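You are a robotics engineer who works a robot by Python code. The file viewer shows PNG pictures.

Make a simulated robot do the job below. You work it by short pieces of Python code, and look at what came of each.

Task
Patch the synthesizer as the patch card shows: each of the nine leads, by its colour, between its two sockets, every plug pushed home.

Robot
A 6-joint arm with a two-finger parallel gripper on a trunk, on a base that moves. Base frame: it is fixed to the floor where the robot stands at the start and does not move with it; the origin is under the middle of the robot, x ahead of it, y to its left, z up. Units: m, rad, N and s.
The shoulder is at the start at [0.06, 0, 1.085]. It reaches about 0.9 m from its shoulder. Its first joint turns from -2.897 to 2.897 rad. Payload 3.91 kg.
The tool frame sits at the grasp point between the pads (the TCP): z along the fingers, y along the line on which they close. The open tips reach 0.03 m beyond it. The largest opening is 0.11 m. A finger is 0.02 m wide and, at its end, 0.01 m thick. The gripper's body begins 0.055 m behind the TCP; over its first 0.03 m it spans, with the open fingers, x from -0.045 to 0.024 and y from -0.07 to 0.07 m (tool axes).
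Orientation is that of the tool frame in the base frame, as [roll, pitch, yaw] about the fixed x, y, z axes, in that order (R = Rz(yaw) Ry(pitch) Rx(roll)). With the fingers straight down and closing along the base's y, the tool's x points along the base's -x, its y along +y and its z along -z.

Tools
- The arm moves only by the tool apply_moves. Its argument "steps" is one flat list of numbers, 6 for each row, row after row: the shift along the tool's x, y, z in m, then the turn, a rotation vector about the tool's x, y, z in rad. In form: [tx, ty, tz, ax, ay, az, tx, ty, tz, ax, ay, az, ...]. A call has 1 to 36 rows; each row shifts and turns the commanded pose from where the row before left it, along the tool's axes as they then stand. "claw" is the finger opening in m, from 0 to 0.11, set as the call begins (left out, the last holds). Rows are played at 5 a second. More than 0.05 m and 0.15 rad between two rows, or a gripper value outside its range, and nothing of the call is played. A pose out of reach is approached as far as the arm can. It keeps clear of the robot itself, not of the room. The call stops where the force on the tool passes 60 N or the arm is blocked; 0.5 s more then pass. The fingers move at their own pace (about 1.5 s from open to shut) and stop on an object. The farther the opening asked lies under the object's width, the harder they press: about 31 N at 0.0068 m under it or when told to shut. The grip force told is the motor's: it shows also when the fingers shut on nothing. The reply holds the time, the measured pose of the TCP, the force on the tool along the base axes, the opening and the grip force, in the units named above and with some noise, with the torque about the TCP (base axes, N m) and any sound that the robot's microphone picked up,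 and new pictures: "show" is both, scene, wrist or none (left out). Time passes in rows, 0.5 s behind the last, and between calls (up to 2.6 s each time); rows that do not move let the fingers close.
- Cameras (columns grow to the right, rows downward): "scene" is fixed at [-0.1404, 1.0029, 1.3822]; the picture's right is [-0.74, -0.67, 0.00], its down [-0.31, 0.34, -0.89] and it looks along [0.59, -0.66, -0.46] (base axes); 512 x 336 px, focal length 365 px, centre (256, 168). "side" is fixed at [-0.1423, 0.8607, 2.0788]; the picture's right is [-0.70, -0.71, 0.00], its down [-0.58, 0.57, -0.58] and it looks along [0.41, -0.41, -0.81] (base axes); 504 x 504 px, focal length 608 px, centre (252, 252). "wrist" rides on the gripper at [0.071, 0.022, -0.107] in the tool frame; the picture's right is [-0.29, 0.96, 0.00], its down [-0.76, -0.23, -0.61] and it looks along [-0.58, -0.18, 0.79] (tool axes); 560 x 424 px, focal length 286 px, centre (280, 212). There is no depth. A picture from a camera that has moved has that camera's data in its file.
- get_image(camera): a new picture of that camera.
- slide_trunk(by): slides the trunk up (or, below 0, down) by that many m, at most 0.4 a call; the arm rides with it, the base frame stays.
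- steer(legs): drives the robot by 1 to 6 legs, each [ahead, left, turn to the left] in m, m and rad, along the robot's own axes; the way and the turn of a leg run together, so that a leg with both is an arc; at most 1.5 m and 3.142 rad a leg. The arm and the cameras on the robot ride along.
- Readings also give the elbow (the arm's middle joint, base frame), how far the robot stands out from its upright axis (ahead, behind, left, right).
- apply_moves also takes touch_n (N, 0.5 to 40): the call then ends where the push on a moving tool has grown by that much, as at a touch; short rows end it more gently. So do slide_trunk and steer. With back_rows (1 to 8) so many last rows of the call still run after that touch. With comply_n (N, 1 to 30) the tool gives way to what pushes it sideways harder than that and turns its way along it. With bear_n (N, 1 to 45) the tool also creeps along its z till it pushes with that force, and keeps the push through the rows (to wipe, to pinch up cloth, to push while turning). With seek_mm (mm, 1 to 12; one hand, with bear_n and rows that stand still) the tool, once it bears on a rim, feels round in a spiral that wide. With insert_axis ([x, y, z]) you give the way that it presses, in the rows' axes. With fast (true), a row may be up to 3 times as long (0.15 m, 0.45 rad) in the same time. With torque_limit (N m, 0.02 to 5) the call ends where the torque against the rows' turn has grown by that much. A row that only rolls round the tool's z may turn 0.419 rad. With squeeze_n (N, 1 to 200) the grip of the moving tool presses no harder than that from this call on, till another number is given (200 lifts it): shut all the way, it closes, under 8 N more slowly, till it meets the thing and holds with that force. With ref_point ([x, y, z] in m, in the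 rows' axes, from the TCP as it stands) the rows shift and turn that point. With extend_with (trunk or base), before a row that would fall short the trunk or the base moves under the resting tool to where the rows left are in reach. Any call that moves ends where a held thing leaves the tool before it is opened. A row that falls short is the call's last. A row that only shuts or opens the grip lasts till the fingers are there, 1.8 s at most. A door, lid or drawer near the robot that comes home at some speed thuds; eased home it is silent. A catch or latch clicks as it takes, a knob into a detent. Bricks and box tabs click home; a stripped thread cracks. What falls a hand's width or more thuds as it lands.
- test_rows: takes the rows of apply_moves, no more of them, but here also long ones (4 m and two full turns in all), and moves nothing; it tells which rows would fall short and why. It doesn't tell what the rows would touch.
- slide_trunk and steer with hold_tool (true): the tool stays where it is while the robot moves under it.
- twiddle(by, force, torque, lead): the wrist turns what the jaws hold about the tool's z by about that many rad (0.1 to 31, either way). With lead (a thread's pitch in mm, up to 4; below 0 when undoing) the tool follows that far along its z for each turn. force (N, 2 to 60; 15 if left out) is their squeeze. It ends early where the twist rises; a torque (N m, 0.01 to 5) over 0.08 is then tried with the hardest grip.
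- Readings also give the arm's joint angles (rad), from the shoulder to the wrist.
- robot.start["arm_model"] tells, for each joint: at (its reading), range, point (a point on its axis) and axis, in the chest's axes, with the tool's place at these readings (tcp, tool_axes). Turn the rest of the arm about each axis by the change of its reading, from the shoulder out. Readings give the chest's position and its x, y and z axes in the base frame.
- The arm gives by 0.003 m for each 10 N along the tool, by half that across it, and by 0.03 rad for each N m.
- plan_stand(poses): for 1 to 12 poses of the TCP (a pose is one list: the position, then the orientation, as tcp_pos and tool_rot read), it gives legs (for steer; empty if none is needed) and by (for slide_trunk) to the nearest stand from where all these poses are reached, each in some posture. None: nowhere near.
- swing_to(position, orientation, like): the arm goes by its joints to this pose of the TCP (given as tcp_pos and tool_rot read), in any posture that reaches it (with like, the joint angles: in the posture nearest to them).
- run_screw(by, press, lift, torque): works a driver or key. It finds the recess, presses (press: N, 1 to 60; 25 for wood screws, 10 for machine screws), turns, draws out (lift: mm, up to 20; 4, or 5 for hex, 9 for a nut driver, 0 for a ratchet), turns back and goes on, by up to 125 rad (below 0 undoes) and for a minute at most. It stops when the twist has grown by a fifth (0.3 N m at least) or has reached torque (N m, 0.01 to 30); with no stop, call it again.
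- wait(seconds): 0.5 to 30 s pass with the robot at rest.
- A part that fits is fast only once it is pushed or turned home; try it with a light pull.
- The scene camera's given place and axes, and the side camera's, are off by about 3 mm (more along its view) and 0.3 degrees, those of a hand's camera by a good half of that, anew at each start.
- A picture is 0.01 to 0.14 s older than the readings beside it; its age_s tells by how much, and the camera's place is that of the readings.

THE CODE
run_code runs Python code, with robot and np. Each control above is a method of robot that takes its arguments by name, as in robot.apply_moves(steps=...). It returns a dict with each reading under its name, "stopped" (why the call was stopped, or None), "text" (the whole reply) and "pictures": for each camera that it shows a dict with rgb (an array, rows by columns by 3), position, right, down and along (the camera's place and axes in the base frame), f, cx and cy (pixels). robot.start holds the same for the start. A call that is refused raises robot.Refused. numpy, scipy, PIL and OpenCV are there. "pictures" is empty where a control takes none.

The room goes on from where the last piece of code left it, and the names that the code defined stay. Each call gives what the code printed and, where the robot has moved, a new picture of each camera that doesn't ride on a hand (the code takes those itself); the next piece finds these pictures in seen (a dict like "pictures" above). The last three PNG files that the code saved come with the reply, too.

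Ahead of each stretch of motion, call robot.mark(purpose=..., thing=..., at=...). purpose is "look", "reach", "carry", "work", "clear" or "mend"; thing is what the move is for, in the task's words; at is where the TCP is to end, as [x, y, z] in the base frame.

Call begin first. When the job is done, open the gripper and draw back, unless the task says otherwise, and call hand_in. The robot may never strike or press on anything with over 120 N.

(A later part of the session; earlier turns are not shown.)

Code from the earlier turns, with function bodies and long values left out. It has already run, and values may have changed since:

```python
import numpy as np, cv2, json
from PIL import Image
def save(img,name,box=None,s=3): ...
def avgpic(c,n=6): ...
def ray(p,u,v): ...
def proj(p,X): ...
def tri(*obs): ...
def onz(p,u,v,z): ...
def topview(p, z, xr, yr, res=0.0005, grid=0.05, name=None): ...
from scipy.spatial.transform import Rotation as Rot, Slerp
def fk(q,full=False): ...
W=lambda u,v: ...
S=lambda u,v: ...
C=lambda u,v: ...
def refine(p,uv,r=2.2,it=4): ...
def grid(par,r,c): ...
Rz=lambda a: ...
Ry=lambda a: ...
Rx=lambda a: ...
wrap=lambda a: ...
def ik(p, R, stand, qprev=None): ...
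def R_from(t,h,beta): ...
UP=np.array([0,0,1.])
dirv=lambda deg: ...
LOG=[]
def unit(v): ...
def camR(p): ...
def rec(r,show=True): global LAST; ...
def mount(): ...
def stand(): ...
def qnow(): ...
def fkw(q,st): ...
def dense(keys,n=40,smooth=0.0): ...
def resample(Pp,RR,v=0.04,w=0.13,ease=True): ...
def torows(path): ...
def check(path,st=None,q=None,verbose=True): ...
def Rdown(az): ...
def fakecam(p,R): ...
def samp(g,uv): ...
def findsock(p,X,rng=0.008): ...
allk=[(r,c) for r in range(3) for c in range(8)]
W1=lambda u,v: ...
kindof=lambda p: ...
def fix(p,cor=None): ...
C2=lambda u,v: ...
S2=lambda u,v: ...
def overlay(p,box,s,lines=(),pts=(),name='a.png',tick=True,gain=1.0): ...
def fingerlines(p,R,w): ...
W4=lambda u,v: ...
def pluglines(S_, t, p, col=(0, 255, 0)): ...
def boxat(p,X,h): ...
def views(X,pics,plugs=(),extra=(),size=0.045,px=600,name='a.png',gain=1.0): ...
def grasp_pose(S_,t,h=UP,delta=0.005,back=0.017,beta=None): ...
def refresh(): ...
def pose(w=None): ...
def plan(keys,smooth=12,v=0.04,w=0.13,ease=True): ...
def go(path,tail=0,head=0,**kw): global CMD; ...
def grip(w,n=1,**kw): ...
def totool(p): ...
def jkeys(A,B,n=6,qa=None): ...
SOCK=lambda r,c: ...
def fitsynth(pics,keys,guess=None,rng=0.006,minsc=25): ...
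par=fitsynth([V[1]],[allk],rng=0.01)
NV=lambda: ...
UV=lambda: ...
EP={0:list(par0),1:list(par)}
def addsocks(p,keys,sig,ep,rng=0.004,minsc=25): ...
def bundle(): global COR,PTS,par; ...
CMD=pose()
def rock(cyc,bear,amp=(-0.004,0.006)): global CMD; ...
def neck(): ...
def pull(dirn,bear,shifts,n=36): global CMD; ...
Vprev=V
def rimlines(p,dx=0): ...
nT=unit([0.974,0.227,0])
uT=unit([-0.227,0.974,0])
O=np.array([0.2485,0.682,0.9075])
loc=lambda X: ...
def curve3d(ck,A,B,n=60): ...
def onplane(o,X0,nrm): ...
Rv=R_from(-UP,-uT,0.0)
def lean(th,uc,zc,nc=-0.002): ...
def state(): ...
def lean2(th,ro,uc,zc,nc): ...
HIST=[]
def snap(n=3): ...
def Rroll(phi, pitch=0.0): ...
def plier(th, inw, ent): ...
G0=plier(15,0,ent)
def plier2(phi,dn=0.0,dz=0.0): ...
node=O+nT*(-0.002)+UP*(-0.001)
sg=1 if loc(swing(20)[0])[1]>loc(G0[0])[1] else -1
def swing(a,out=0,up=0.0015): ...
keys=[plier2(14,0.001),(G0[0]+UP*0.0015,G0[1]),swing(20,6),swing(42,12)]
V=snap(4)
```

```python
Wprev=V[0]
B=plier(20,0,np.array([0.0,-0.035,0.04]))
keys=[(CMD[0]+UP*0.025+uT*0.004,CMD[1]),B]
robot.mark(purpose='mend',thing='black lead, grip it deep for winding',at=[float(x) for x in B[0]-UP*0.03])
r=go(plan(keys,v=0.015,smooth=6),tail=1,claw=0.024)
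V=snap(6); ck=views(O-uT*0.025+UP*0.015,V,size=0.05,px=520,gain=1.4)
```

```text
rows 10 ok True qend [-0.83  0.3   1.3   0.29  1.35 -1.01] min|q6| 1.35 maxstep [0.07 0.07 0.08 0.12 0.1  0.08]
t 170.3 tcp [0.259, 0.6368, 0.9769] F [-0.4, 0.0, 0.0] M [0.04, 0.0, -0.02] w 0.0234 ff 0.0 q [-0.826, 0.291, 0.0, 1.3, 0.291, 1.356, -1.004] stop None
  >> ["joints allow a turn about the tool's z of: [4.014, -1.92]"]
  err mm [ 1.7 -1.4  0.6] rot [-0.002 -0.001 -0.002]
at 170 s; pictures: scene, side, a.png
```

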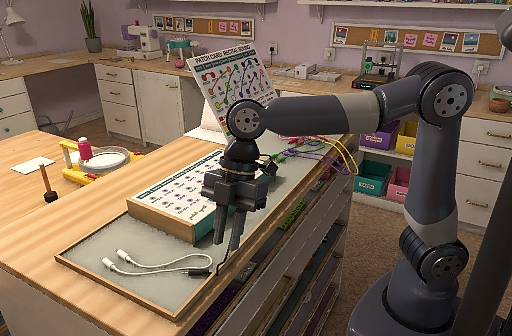

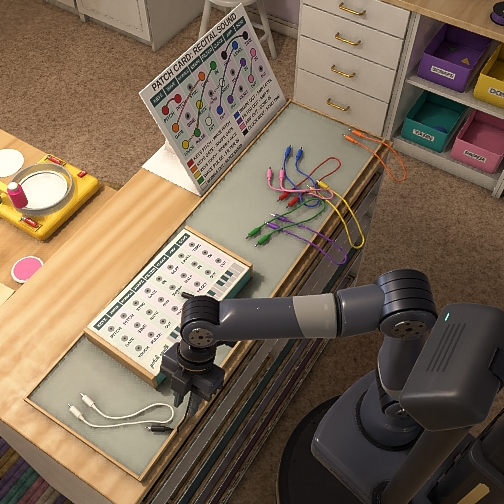

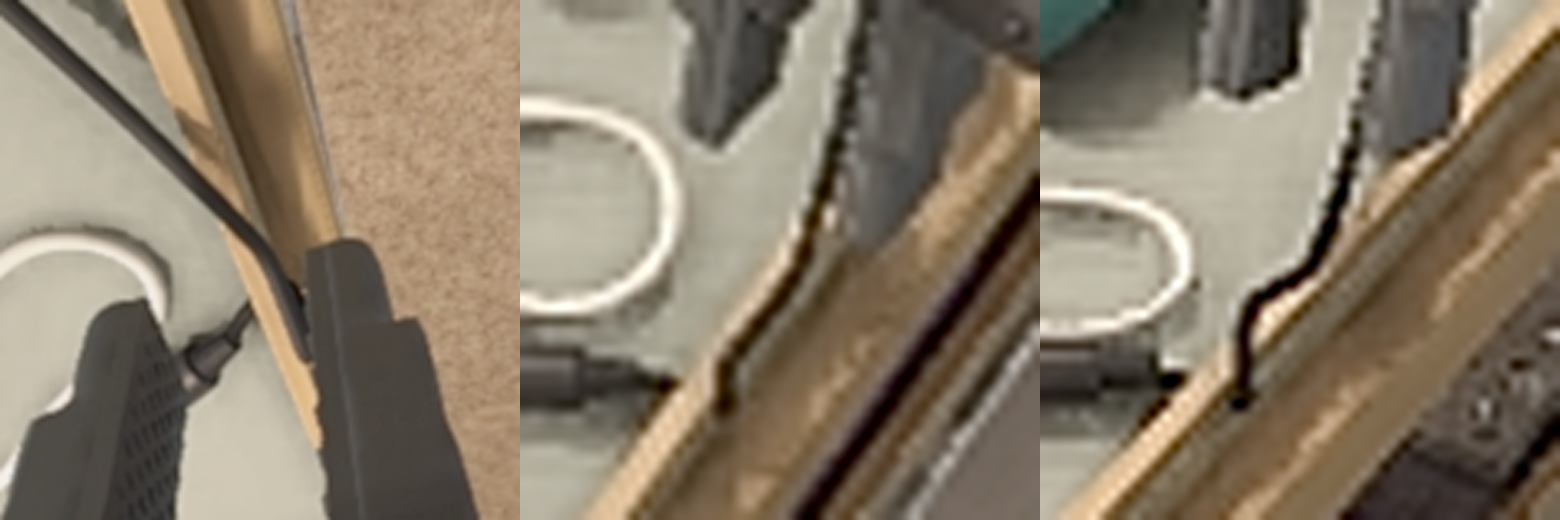

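```python
fw=fix(Wprev); 
def ckp(u,v,p=Wprev,X=O-uT*0.025+UP*0.015,size=0.05,px=520):
    d=np.linalg.norm(fix(p)['position']-X); h=int(min(size*p['f']/d,160)); s=px/(2*h); b=boxat(p,X,h); return (fix(p),b[0]+u/s,b[1]+v/s)
for nm,a in dict(J3=[ck(304,355),ck(730,362),ck(1252,308),ckp(298,385)],J4=[ck(256,245),ck(790,278),ck(1312,262),ckp(268,262)]).items():
    X,e=tri(*a); print(nm,loc(X),e)
for X,e in curve3d(ck,[(220,200),(170,152),(120,105),(60,50)],[(1312,262),(1335,205),(1352,140),(1368,60),(1378,0)]): print(loc(X),e)
for X,e in curve3d(ck,[(220,200),(170,152),(120,105),(60,50)],[(790,278),(815,215),(838,130),(855,50),(862,0)]): print(loc(X),e)
```

```text
J3 [-3.1 -3.1 21.9] [0.0011, 0.0004, 0.0012, 0.0014]
J4 [ -0.4 -25.5  12.7] [0.0013, 0.0022, 0.0023, 0.0006]
[  4.3 -34.3   6.6] [0.0002, 0.0002]
[  8.6 -48.7   8.5] [0.0, 0.0]
[ 13.3 -59.3   7.5] [0.0, 0.0]
[ 18.6 -70.1   5.3] [0.0001, 0.0001]
[  3.4 -37.5  10.4] [0.0, 0.0]
[  8.2 -50.2  10.5] [0.0, 0.0]
[ 12.9 -60.    8.5] [0.0, 0.0]
[ 18.3 -70.7   6.5] [0.0, 0.0]
at 170 s; pictures: none, as the robot has not moved
```

```python
print(loc(onplane(ck(1240,402),O-nT*0.002,nT)), loc(onplane(ck(722,405),O-nT*0.002,nT)))
print(len(HIST))
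ims=[]
marks=[([O+uT*s+nT*a+UP*z for a,z in((-0.002,-0.006),(-0.002,0.004))],(0,255,0)) for s in(-0.005,0,0.005)]
for v in [HIST[0],HIST[1],HIST[3],HIST[4],HIST[-1]]:
    b=boxat(v[2],O,9); ims.append(overlay(v[2],b,17,marks,name=None,gain=1.3))
b=boxat(Vprev[2],O,9); ims=[overlay(Vprev[2],b,17,marks,name=None,gain=1.3)]+ims
Image.fromarray(np.vstack([np.hstack(ims[:3]),np.hstack(ims[3:])])).save('a.png')
ims=[]
for l in LOG:
    if abs(l['r']['time_s']-118.5)<0.2 or abs(l['r']['time_s']-121.8)<0.2 or abs(l['r']['time_s']-154)<0.2 or abs(l['r']['time_s']-167.9)<0.2:
        b=boxat(l['w'],O,20); ims.append(overlay(l['w'],b,10,marks+rimlines(0)[1:],name=None,gain=1.3))
Image.fromarray(np.hstack(ims)).save('b.png')
```

```text
[-2.  -0.5  2.7] [-2.   0.1  4.6]
7
at 170 s; pictures: a.png, b.png
```

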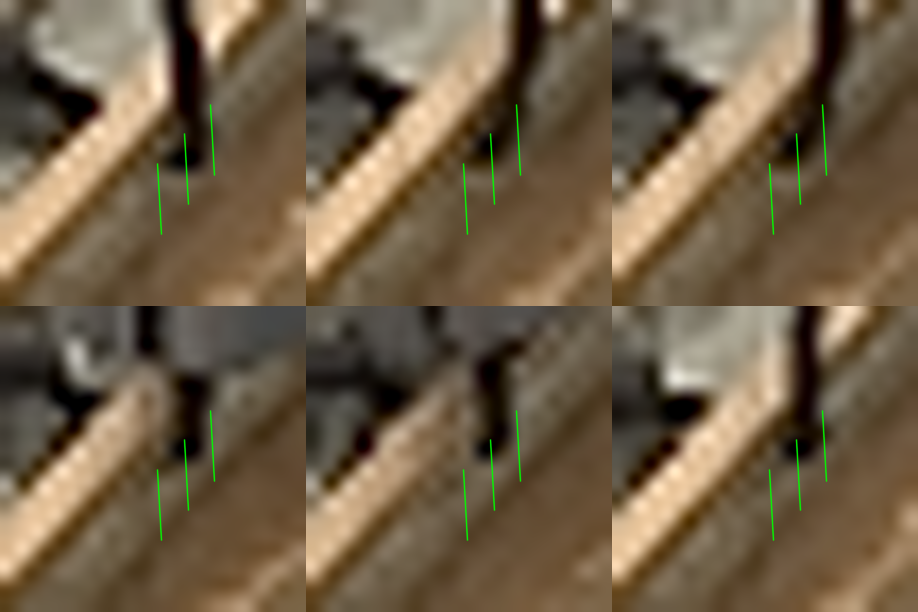

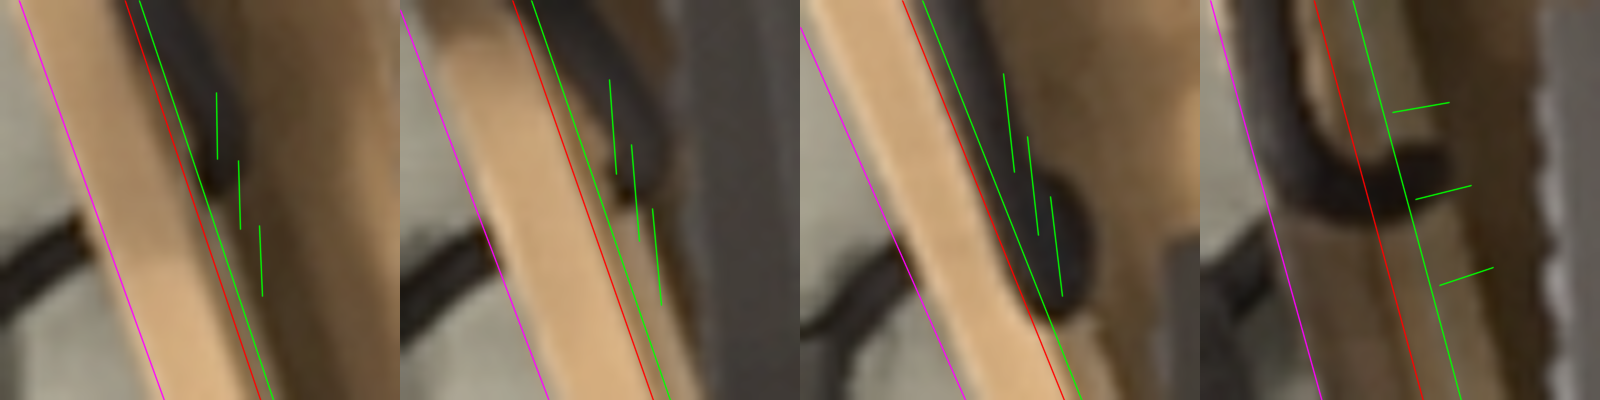

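```python
G1=plier(0,0,np.array([-0.002,-0.016,0.0072]))
robot.mark(purpose='mend',thing='black lead, grip it beyond the corner',at=[float(x) for x in G1[0]])
r=go(plan([(G1[0]+UP*0.022,G1[1])],v=0.012,w=0.1,smooth=0),claw=0.018)
r=go(plan([G1],v=0.005),touch_n=4)
r=grip(0.0,n=3); state()
V=snap(4); ck=views(O-uT*0.012+UP*0.012,V,size=0.035,px=520,gain=1.4)
```

```text
rows 5 ok True qend [-1.    0.47  1.06  0.    1.61 -0.79] min|q6| 1.36 maxstep [0.05 0.05 0.06 0.08 0.07 0.06]
t 172.4 tcp [0.249, 0.6671, 0.9665] F [0.7, 0.1, -0.7] M [0.01, 0.04, 0.04] w 0.0177 ff 0.1 q [-1.004, 0.464, 0.0, 1.066, 0.007, 1.609, -0.789] stop None
  >> ["joints allow a turn about the tool's z of: [3.665, -2.094]"]
  err mm [-1.3  0.2 -0.3] rot [ 0.002  0.005 -0.003]
rows 6 ok True qend [-1.    0.47  1.12 -0.    1.55 -0.79] min|q6| 1.55 maxstep [0.   0.   0.01 0.01 0.01 0.  ]
t 174.1 tcp [0.2514, 0.6661, 0.9448] F [-0.4, 0.4, -0.1] M [0.0, 0.04, 0.0] w 0.0177 ff 0.0 q [-1.002, 0.471, 0.0, 1.121, 0.007, 1.548, -0.792] stop None
  >> ["joints allow a turn about the tool's z of: [3.665, -2.094]"]
  err mm [ 0.5  0.8 -0.4] rot [ 0.002  0.006 -0.002]
t 175.3 tcp [0.2509, 0.6665, 0.9452] F [0.2, 0.0, -0.1] M [0.03, 0.0, -0.01] w 0.0027 ff 31.4 q [-1.002, 0.473, 0.0, 1.119, 0.007, 1.552, -0.791] stop None
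  >> ['mean force: [-0.18, -0.04, -0.05]', "joints allow a turn about the tool's z of: [3.665, -2.094]"]
corner [ -2.  -24.9   7.2] lean 0.2 F n,u,z [-0.2  0.  -0. ] M about corner n,u,z [ 0.03 -0.   -0.01] w 0.0027
at 175 s; pictures: scene, side, a.png
```

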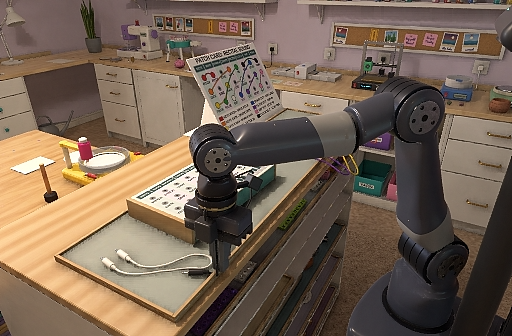

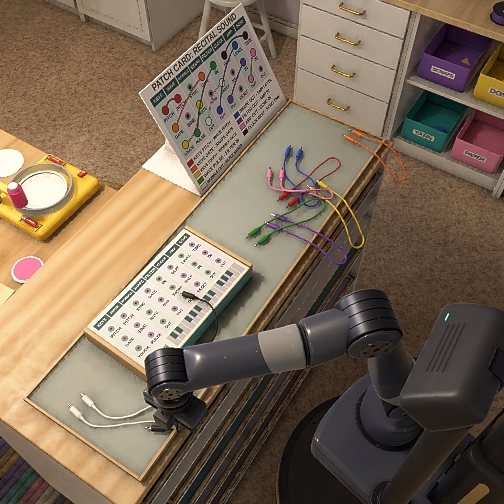

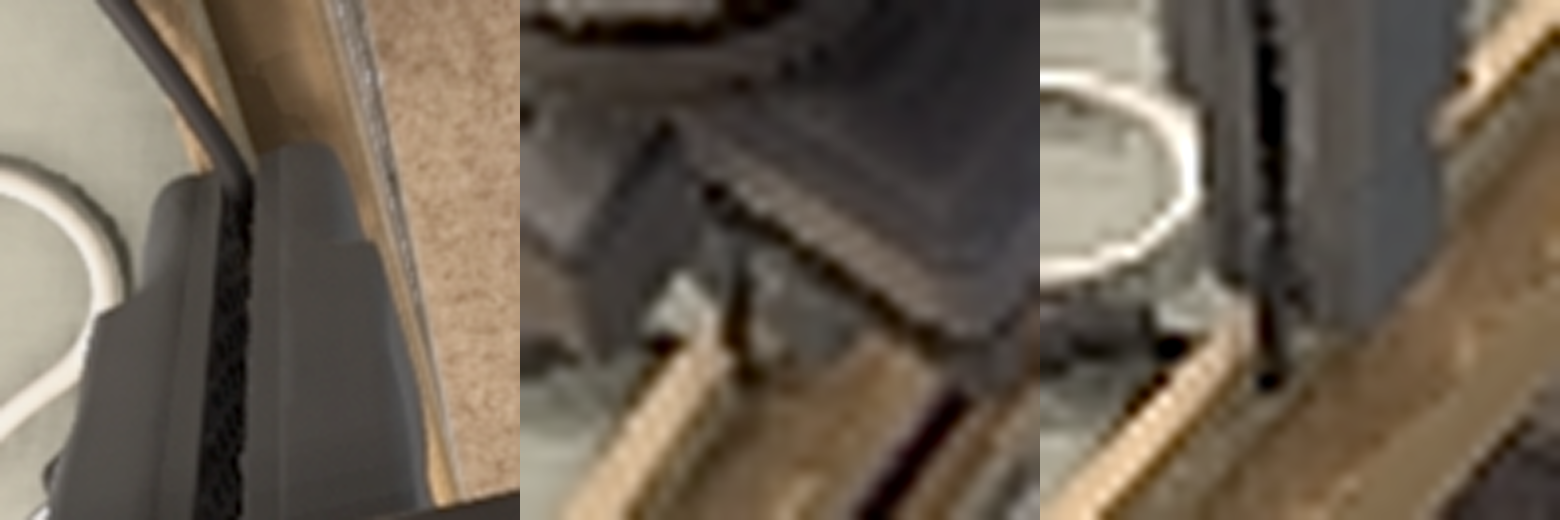

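```python
p_,R_=pose(); J3w=O+nT*-0.0023+uT*-0.003+UP*0.022; J3t=R_.T@(J3w-p_); print(J3t)
def claw(a,dn=0.0,phi=0.0,dz=0.0,du=0.0):
    R=Rot.from_rotvec(nT*np.radians(phi)).as_matrix()@Rot.from_rotvec(-uT*np.radians(a)).as_matrix()@Rv
    return (J3w+nT*dn+UP*dz+uT*du-R@J3t,R)
print(np.round(claw(90)[1],2), loc(claw(90,phi=10)[0]))
keys=[claw(20,-0.002),claw(40,-0.004,dz=-0.0003),claw(65,-0.003),claw(90,-0.0005)]
robot.mark(purpose='mend',thing='black lead, prise it out of the rim',at=[float(x) for x in keys[-1][0]])
r=go(plan(keys,v=0.008,w=0.11,smooth=4),tail=1); print(LAST['contact_force'],LAST['moment'])
V=snap(4); ck=views(O-uT*0.012+UP*0.012,V,size=0.035,px=520,gain=1.4)
```

```text
[-0.0119  0.0004  0.0153]
[[ 0.23 -0.    0.97]
 [-0.97 -0.    0.23]
 [-0.   -1.   -0.  ]] [-17.6 -14.8  20.3]
rows 16 ok True qend [-1.46  0.47  1.89 -1.81  1.33  0.81] min|q6| 1.01 maxstep [0.04 0.04 0.07 0.16 0.09 0.15]
t 179.2 tcp [0.2337, 0.6653, 0.9314] F [0.0, 0.7, 0.3] M [0.0, 0.02, 0.02] w 0.0027 ff 30.7 q [-1.463, 0.461, 0.0, 1.888, -1.813, 1.33, 0.812] stop None
  >> ["joints allow a turn about the tool's z of: [2.094, -3.665]"]
  err mm [-1.1  0.6  0.4] rot [0.002 0.001 0.004]
[0.0, 0.7, 0.3] [0.0, 0.02, 0.02]
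at 179 s; pictures: scene, side, a.png
```

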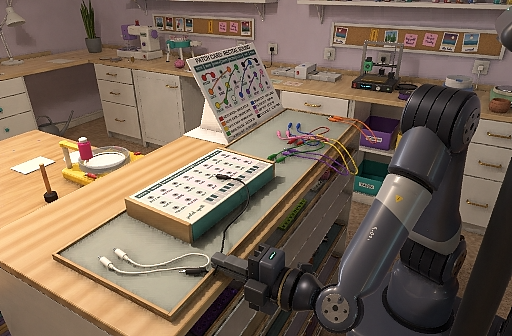

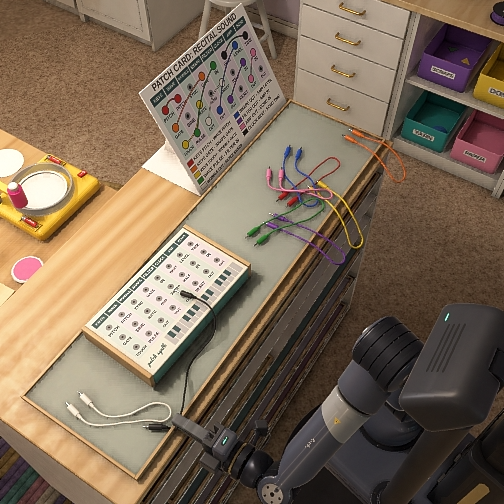

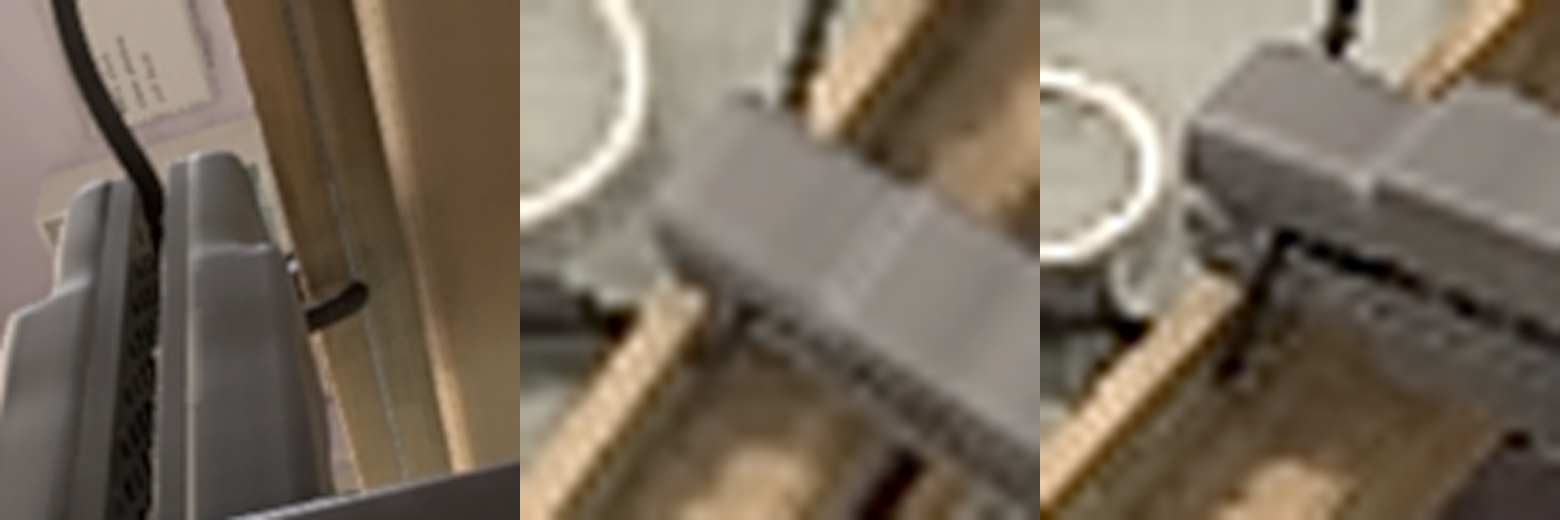

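```python
import inspect
V=snap(3)
save(V[0]['rgb'],'w.png',None,2) if False else None
```

```text
at 179 s; pictures: none, as the robot has not moved
```

```python
save(V[0]['rgb'],'w.png',None,2)
save(V[1]['rgb'],'s.png',None,2)
save(V[2]['rgb'],'c.png',None,2)
print(par)
p2=fitsynth([V[1]],[allk],rng=0.01)
print(p2, LAST['text'])
```

```text
[np.float64(0.47732567934366177), np.float64(0.5076203118695963), np.float64(0.954140211798136), np.float64(0.1687062798134027), 0.038, 0.038]
24 rms 0.35 [0.4828 0.5089 0.1595]
[np.float64(0.48282350425876297), np.float64(0.5089460412372989), np.float64(0.954140211798136), np.float64(0.15954873903086284), 0.038, 0.038] time_s: 179.2
tcp_pos: [0.2337, 0.6653, 0.9314]
tool_rot: [-1.573, 0.002, -1.336]
contact_force: [0.0, 0.7, 0.3]
moment: [0.0, 0.02, 0.02]
width: 0.0027
finger_force: 30.7
joint angles: [-1.463, 0.461, 0.0, 1.888, -1.813, 1.33, 0.812]
elbow: [0.0109, 0.3996, 1.1863]
joints allow a turn about the tool's z of: [2.094, -3.665]
trunk travel left (down, up): [-0.29, 0.3]
robot x, y, heading: [-0.0603, 0.2622, 0.006]
stands out: [0.329, 0.296, 0.43, 0.296]
chest position: [-0.0636, 0.265, 0.8493]
chest axes: [[1.0, 0.0029, 0.0001], [-0.0029, 1.0, -0.0013], [-0.0001, 0.0013, 1.0]]
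at 179 s; pictures: w.png, s.png, c.png
```

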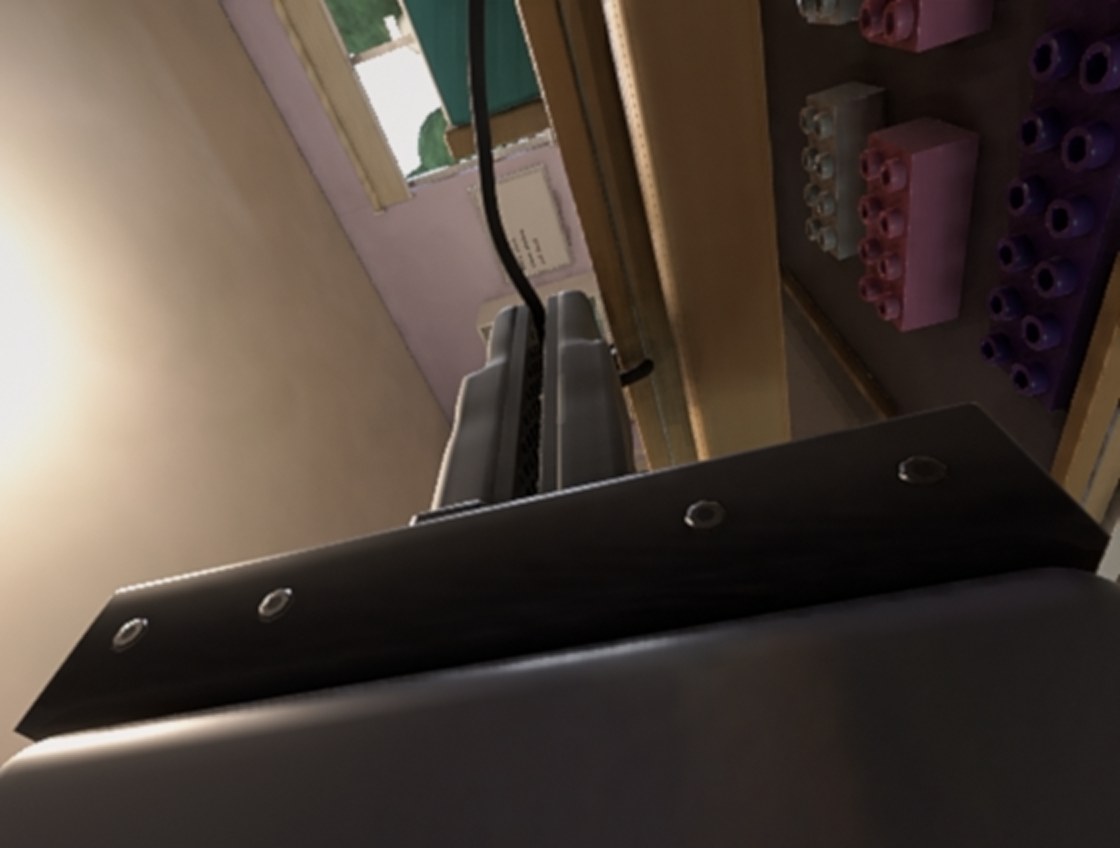

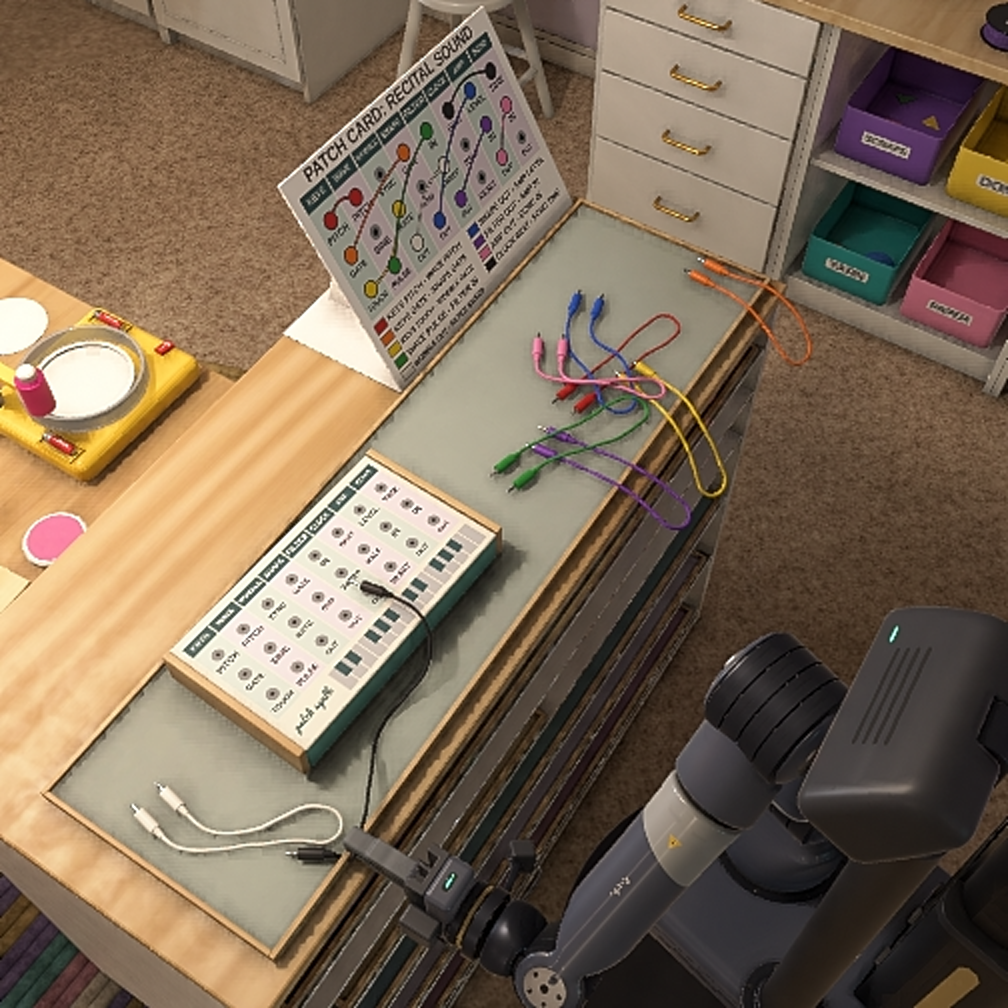

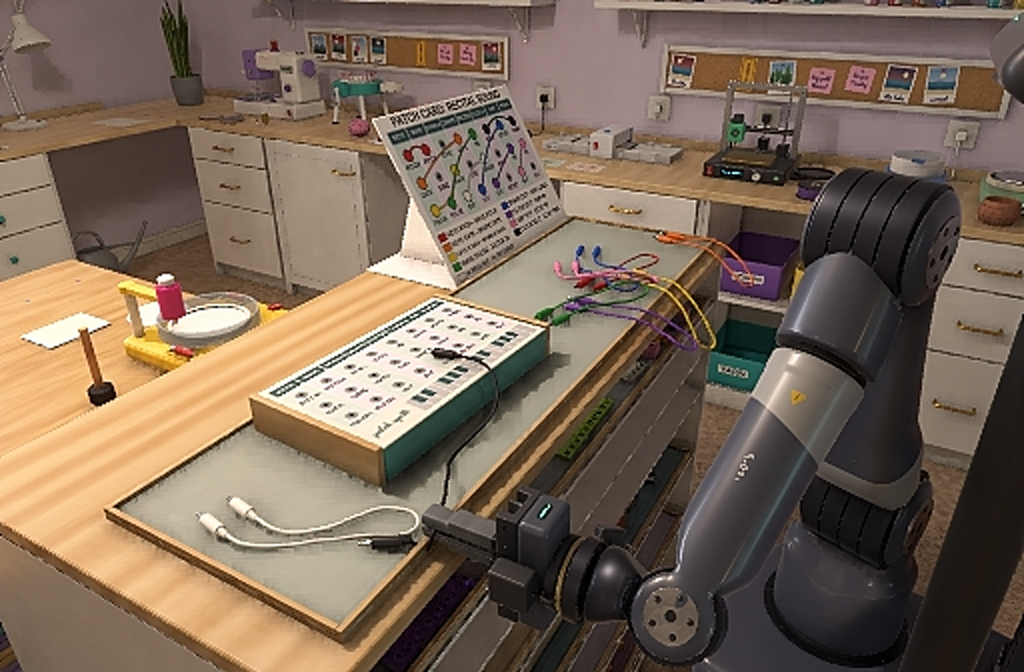

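```python
EP.append(p2) if isinstance(EP,list) else None
def moved(X,a,b):
    d=b[3]-a[3]; R=Rot.from_rotvec([0,0,d]).as_matrix()
    return R@(np.array(X)-np.array([a[0],a[1],0]))+np.array([b[0],b[1],0])
O_old=O.copy()
On=moved(O,par,p2); print(On, loc(On))
p_,R_=pose(); print('tcp',loc(p_))
rim=lambda O_:[np.array([O_+uT*-0.05+UP*0.006,O_+uT*0.05+UP*0.006])]
ck=views(On+UP*0.005,[V[0],V[1],V[2]],size=0.035,px=600,name='a.png',gain=1.3)
```

```text
[0.2556 0.6854 0.9075] [7.7 1.7 0. ]
tcp [-19.  -14.1  22.8]
at 179 s; pictures: a.png
```

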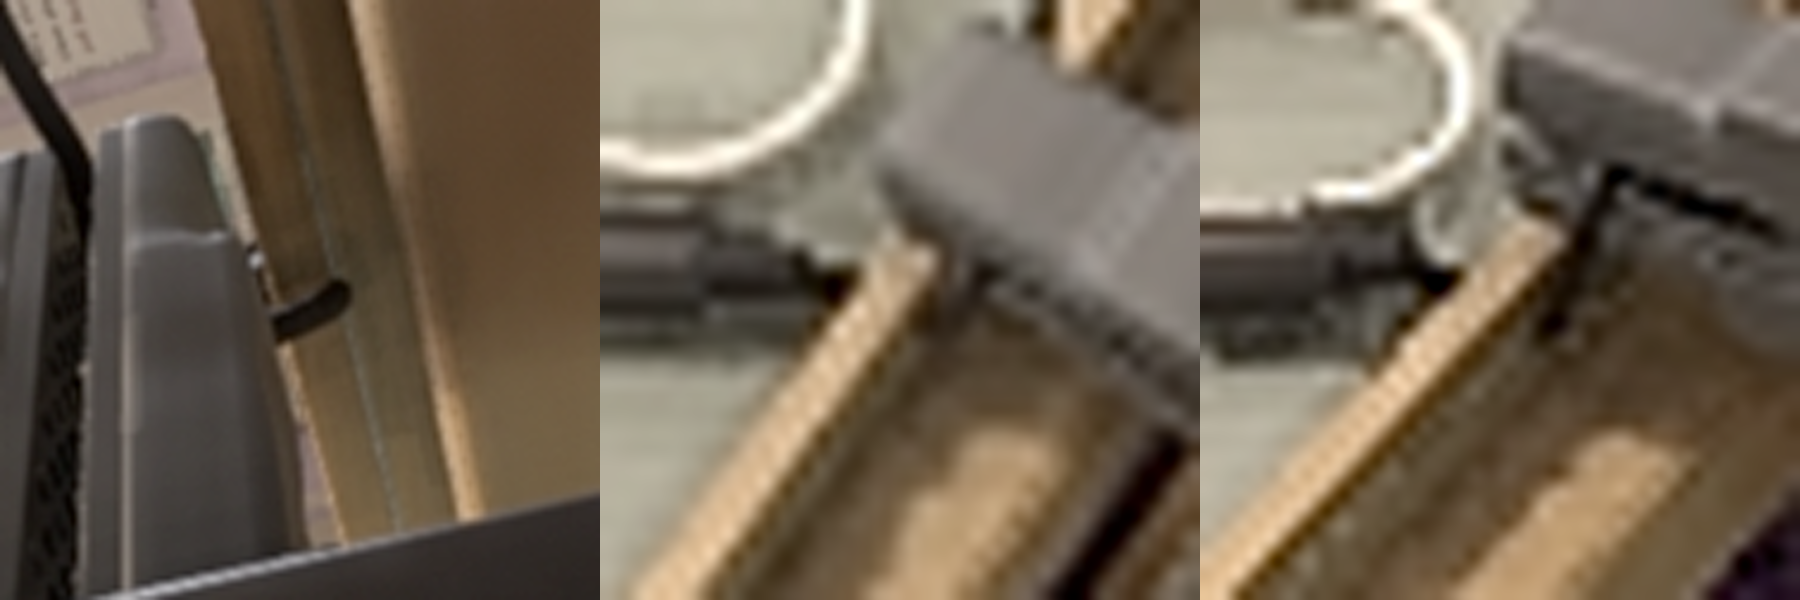

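```python
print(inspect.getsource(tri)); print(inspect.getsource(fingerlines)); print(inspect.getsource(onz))
X=tri([ck(340,292),ck(1548,333)]); print(X)
X=X[0] if isinstance(X,tuple) else X
print('exit',loc(X))
print('J3w',loc(J3w),'now',loc(p_+R_@J3t))
for u,v in [(1548,333),(1612,175)]:
    c=ck(u,v); 
    for z in (0.9075,0.9135,0.93): print((u,v),z,loc(onz(*c,z)))
```

```text
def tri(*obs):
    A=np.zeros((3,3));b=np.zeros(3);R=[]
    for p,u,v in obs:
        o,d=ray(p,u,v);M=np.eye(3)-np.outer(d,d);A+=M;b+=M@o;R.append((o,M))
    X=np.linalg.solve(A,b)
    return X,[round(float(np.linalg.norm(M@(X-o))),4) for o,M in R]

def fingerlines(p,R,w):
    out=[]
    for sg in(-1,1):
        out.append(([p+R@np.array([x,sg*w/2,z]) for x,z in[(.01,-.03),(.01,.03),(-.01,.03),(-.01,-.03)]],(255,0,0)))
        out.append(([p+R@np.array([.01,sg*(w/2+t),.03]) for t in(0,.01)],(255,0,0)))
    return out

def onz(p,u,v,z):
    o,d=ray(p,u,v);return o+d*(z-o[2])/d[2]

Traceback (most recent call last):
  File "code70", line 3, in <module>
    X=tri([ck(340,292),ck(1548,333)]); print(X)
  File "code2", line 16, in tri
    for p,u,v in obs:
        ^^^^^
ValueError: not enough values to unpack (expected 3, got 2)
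at 179 s; pictures: none, as the robot has not moved
```

```python
X,e=tri(ck(340,292),ck(1548,333)); print('exit',loc(X),e)
print('J3w',loc(J3w),'now',loc(p_+R_@J3t))
for u,v in [(1548,333),(1612,175)]:
    c=ck(u,v); 
    for z in (0.9075,0.9135,0.93): print((u,v),z,loc(onz(*c,z)))
# rim outer top edge and seam line from the wrist picture
for nm,pts,z in [('top',[(192,5),(272,330),(338,540)],0.9135),('seam',[(262,10),(330,260),(398,525)],0.9075),('base',[(300,10),(365,260),(445,520)],0.9025)]:
    print(nm,[loc(onz(*ck(u,v),z)) for u,v in pts])
L=[]
for dn,z in [(0.0077,0.006),(0.0077,0),(0.0077,-0.005),(0.0137,0.006)]:
    L.append(([O+nT*dn+UP*z-uT*0.05,O+nT*dn+UP*z+uT*0.05],(0,255,0)))
L+=fingerlines(p_,R_,0.0027)
ck=views(On+UP*0.005,[V[0],V[1],V[2]],extra=L,size=0.035,px=600,name='a.png',gain=1.3)
```

```text
exit [ 4.8 -0.3  0.5] [0.0001, 0.0001]
J3w [-2.3 -3.  22. ] now [-3.8 -2.1 22.4]
(1548, 333) 0.9075 [ 5.  -0.5  0. ]
(1548, 333) 0.9135 [1.1 4.5 6. ]
(1548, 333) 0.93 [-9.6 18.5 22.5]
(1612, 175) 0.9075 [ 13.  -24.6   0. ]
(1612, 175) 0.9135 [  9.  -19.2   6. ]
(1612, 175) 0.93 [-2.  -4.4 22.5]
top [array([-25. , -47.3,   6. ]), array([-40. , -27.7,   6. ]), array([-33.3,   0.4,   6. ])]
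seam [array([-196.4, -111.8,    0. ]), array([-310.9, -198.8,    0. ]), array([-813.1, -724.1,    0. ])]
base [array([144.9,  22.7,  -5. ]), array([90.1, 49.6, -5. ]), array([ 0. , 32.1, -5. ])]
at 179 s; pictures: a.png
```

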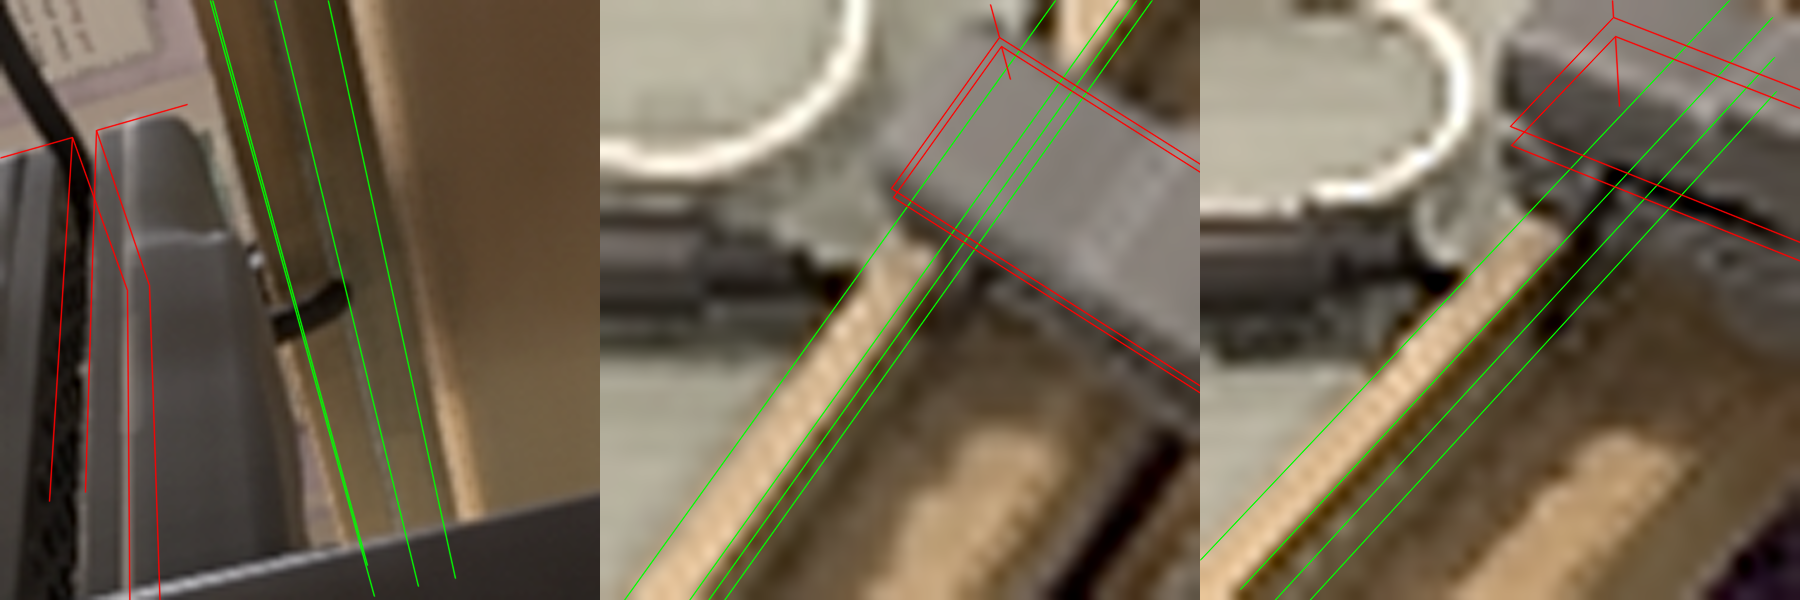

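```python
par=p2; O=On.copy()
a_=np.arctan2(nT[1],nT[0])+(p2[3]-0.16870628); nT=np.array([np.cos(a_),np.sin(a_),0]); uT=np.array([-nT[1],nT[0],0])
print(loc(X), loc(p_+R_@J3t))
J3w=O+nT*-0.0045+uT*0.0005+UP*0.0228
CT=np.array([0.010,0.0113,0.022])   # lower finger's right-bottom edge
def st():
    p_,R_=pose(); r=LAST; F=np.array(r.get('mean force',r['contact_force'])); F0=np.array(r['contact_force']); M=np.array(r['moment'])
    Mc=M+np.cross(-R_@CT,F0)
    lev=(R_@(J3t-CT))@uT
    print('corner',loc(p_+R_@CT),'J3',loc(p_+R_@J3t),'F',np.round([F@nT,F@uT,F[2]],1),'Mc',np.round([Mc@nT,Mc@uT,Mc[2]],2),'T~%.0f'%(-(Mc@nT)/lev),'w',r['width'])
st()
for ph in (0,8,15,18): 
    p,R=claw(90,phi=ph); print(ph,loc(p+R@CT),loc(p+R@J3t))
robot.mark(purpose='mend',thing='black lead (caught under the tray rim)',at=[float(x) for x in claw(90,phi=16)[0]])
r=go(plan([claw(90,phi=16)],v=0.004,w=0.05),tail=2,touch_n=6)
st()
```

```text
[-2.9 -2.   0.5] [-11.5  -3.9  22.4]
corner [ -4.5 -25.7  11.4] J3 [-11.5  -3.9  22.4] F [0.2 0.7 0.3] Mc [-0.    0.03  0.  ] T~0 w 0.0027
0 [  2.2 -21.5  12.1] [-4.5  0.5 22.8]
8 [  2.2 -19.8   9.2] [-4.5  0.5 22.8]
15 [  2.2 -18.    6.8] [-4.5  0.5 22.8]
18 [  2.2 -17.1   5.8] [-4.5  0.5 22.8]
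rows 7 ok True qend [-1.45  0.49  1.86 -1.81  1.33  1.08] min|q6| 1.33 maxstep [0.   0.01 0.   0.   0.   0.05]
t 181.1 tcp [0.2358, 0.6677, 0.9286] F [-1.9, -1.3, 0.0] M [-0.18, 0.0, -0.04] w 0.0027 ff 31.0 q [-1.459, 0.478, 0.0, 1.869, -1.803, 1.335, 1.035] stop stopped in row 7: the force on the tool changed by as much as was asked; the commanded pose now lies on the row's line, as far along as the tool got
  >> ["joints allow a turn about the tool's z of: [1.92, -4.014]", "stopped in row 7: the force on the tool changed by as much as was asked; the commanded pose now lies on the row's line, as far along as the tool got"]
  err mm [-2.7 -2.5  1.5] rot [-0.04  -0.007  0.   ]
corner [ -1.  -20.1   8.2] J3 [-7.7 -1.3 23.8] F [-2.1 -0.9  0. ] Mc [-0.16  0.01 -0.01] T~9 w 0.0027
at 181 s; pictures: scene, side
```

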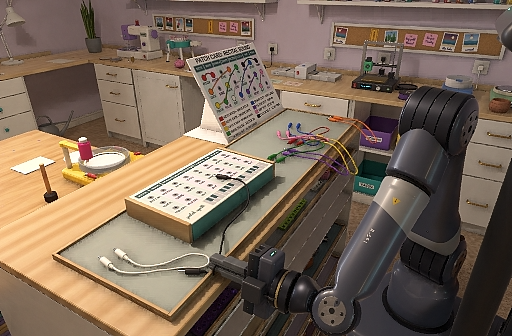

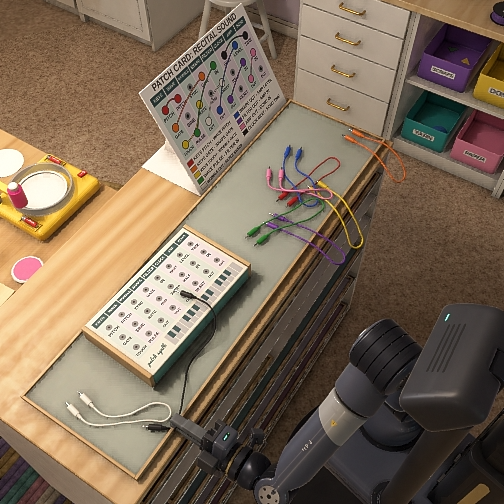

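```python
def look(name='a.png',n=2,size=0.03):
    global V,ck
    V=snap(n); p_,R_=pose()
    L=[([O+nT*dn+UP*z-uT*0.05,O+nT*dn+UP*z+uT*0.05],(0,255,0)) for dn,z in [(0,0.006),(0,0)]]
    ck=views(O+UP*0.005-uT*0.008,[V[0],V[1],V[2]],extra=[],size=size,px=600,name=name,gain=1.3)
look()
print(fitsynth([V[1]],[allk],rng=0.006))
```

```text
24 rms 0.36 [0.4828 0.5089 0.1596]
[np.float64(0.48282591504362943), np.float64(0.5089489945414549), np.float64(0.954140211798136), np.float64(0.1595678472929917), 0.038, 0.038]
at 181 s; pictures: a.png
```

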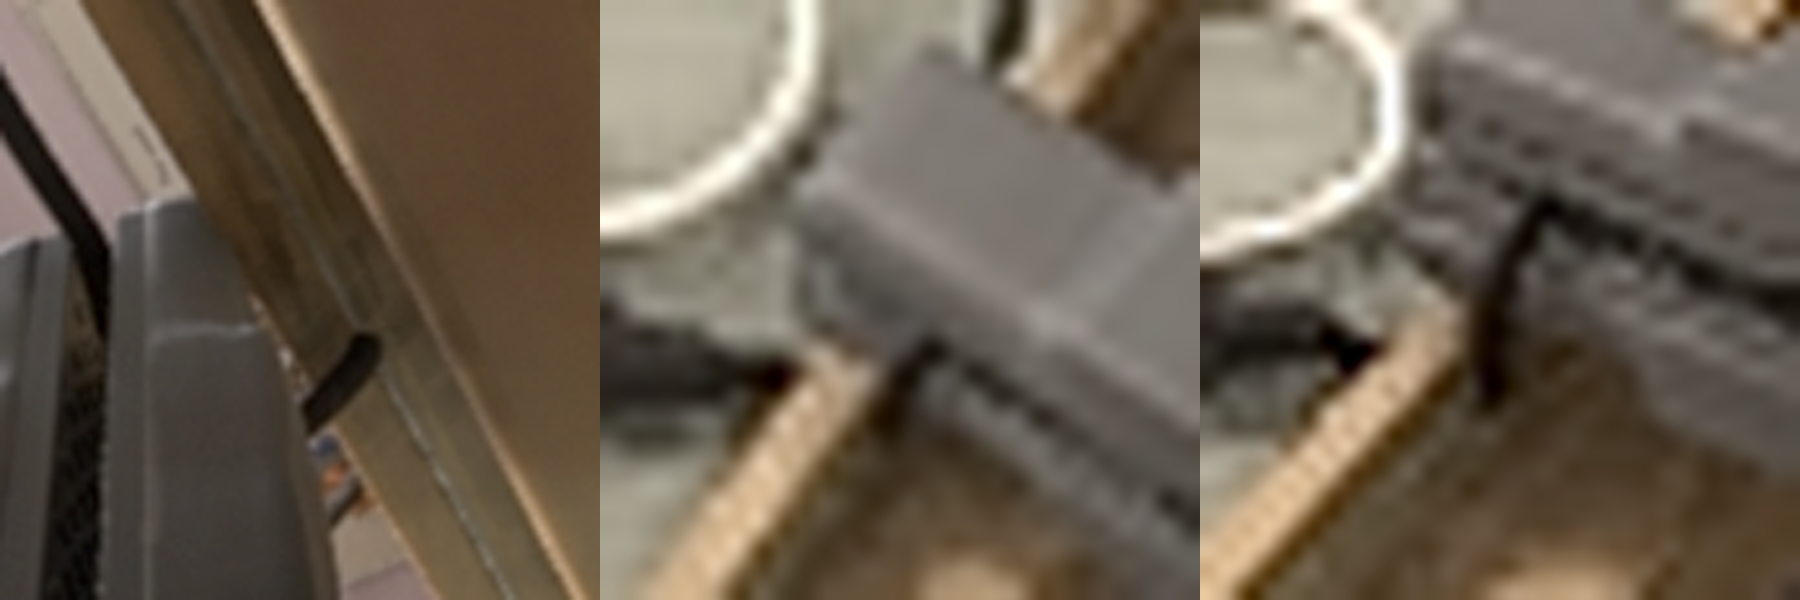

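```python
CT=np.array([0.010,0.0133,0.024])
p_,R_=pose(); C0=p_+R_@CT; R0=R_.copy(); print(loc(C0))
def lever(dphi,dz=0,dn=0,du=0):
    R=Rot.from_rotvec(nT*np.radians(dphi)).as_matrix()@R0
    return (C0+UP*dz+nT*dn+uT*du-R@CT,R)
robot.mark(purpose='mend',thing='black lead (caught under the tray rim)',at=[float(x) for x in lever(9)[0]])
r=go(plan([lever(9)],v=0.004,w=0.04),tail=2)
st(); look()
```

```text
[  1.  -19.7   6.3]
rows 6 ok True qend [-1.45  0.47  1.87 -1.81  1.33  1.19] min|q6| 1.33 maxstep [0.   0.   0.   0.   0.   0.03]
t 183.0 tcp [0.236, 0.6658, 0.9291] F [0.1, -2.6, -1.1] M [-0.49, -0.16, -0.07] w 0.0026 ff 30.5 q [-1.459, 0.476, 0.0, 1.873, -1.803, 1.342, 1.203] stop None
  >> ['mean force: [0.08, -3.22, -0.03]', "joints allow a turn about the tool's z of: [1.745, -4.189]"]
  err mm [ 0.5  0.4 -1.2] rot [ 0.013 -0.001 -0.006]
corner [  1.6 -19.4   5.1] J3 [-7.  -4.2 25.5] F [-0.6 -3.2 -0. ] Mc [-0.48 -0.08 -0.01] T~31 w 0.0026
at 186 s; pictures: scene, side, a.png
```

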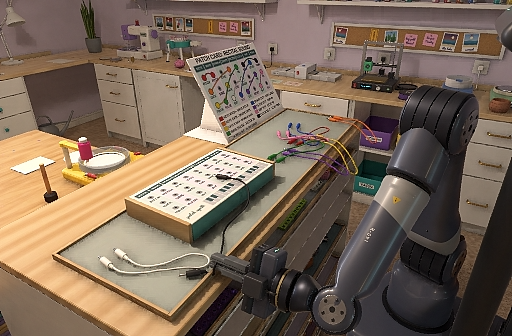

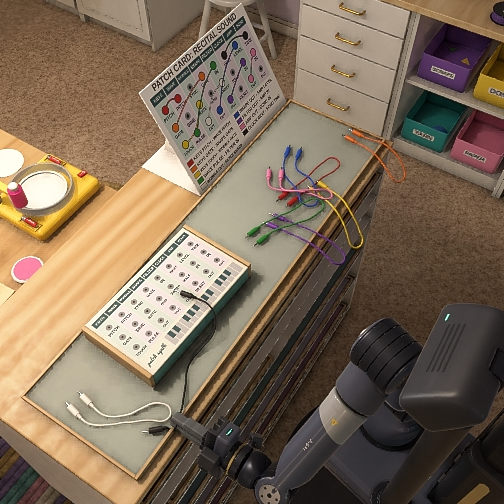

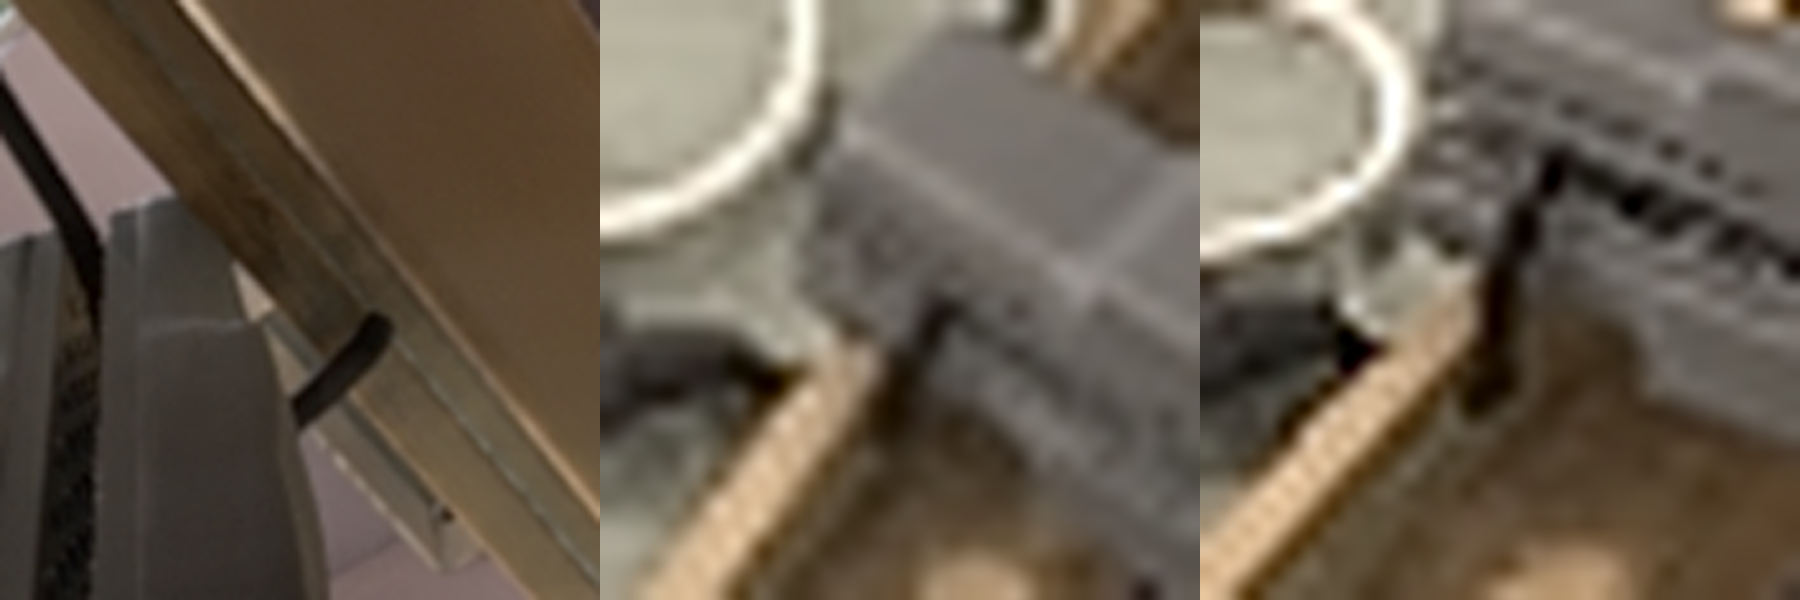

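```python
r=go(plan([lever(18,du=0.0)],v=0.004,w=0.04),tail=2)
st(); look()
```

```text
rows 6 ok True qend [-1.45  0.47  1.88 -1.81  1.33  1.35] min|q6| 1.33 maxstep [0.   0.   0.   0.   0.01 0.03]
t 188.6 tcp [0.2387, 0.6629, 0.9308] F [-0.8, 0.1, -0.2] M [-0.07, 0.04, -0.02] w 0.0026 ff 31.3 q [-1.452, 0.464, 0.0, 1.881, -1.808, 1.332, 1.37] stop None
  >> ['mean force: [-1.07, -0.12, -0.28]', "joints allow a turn about the tool's z of: [1.571, -4.363]"]
  err mm [ 1.7  0.4 -0.3] rot [ 0.02   0.006 -0.002]
corner [  2.7 -19.3   5.9] J3 [-5.9 -7.7 28.5] F [-1.1  0.1 -0.3] Mc [-0.06  0.04 -0.03] T~6 w 0.0026
at 189 s; pictures: scene, side, a.png
```

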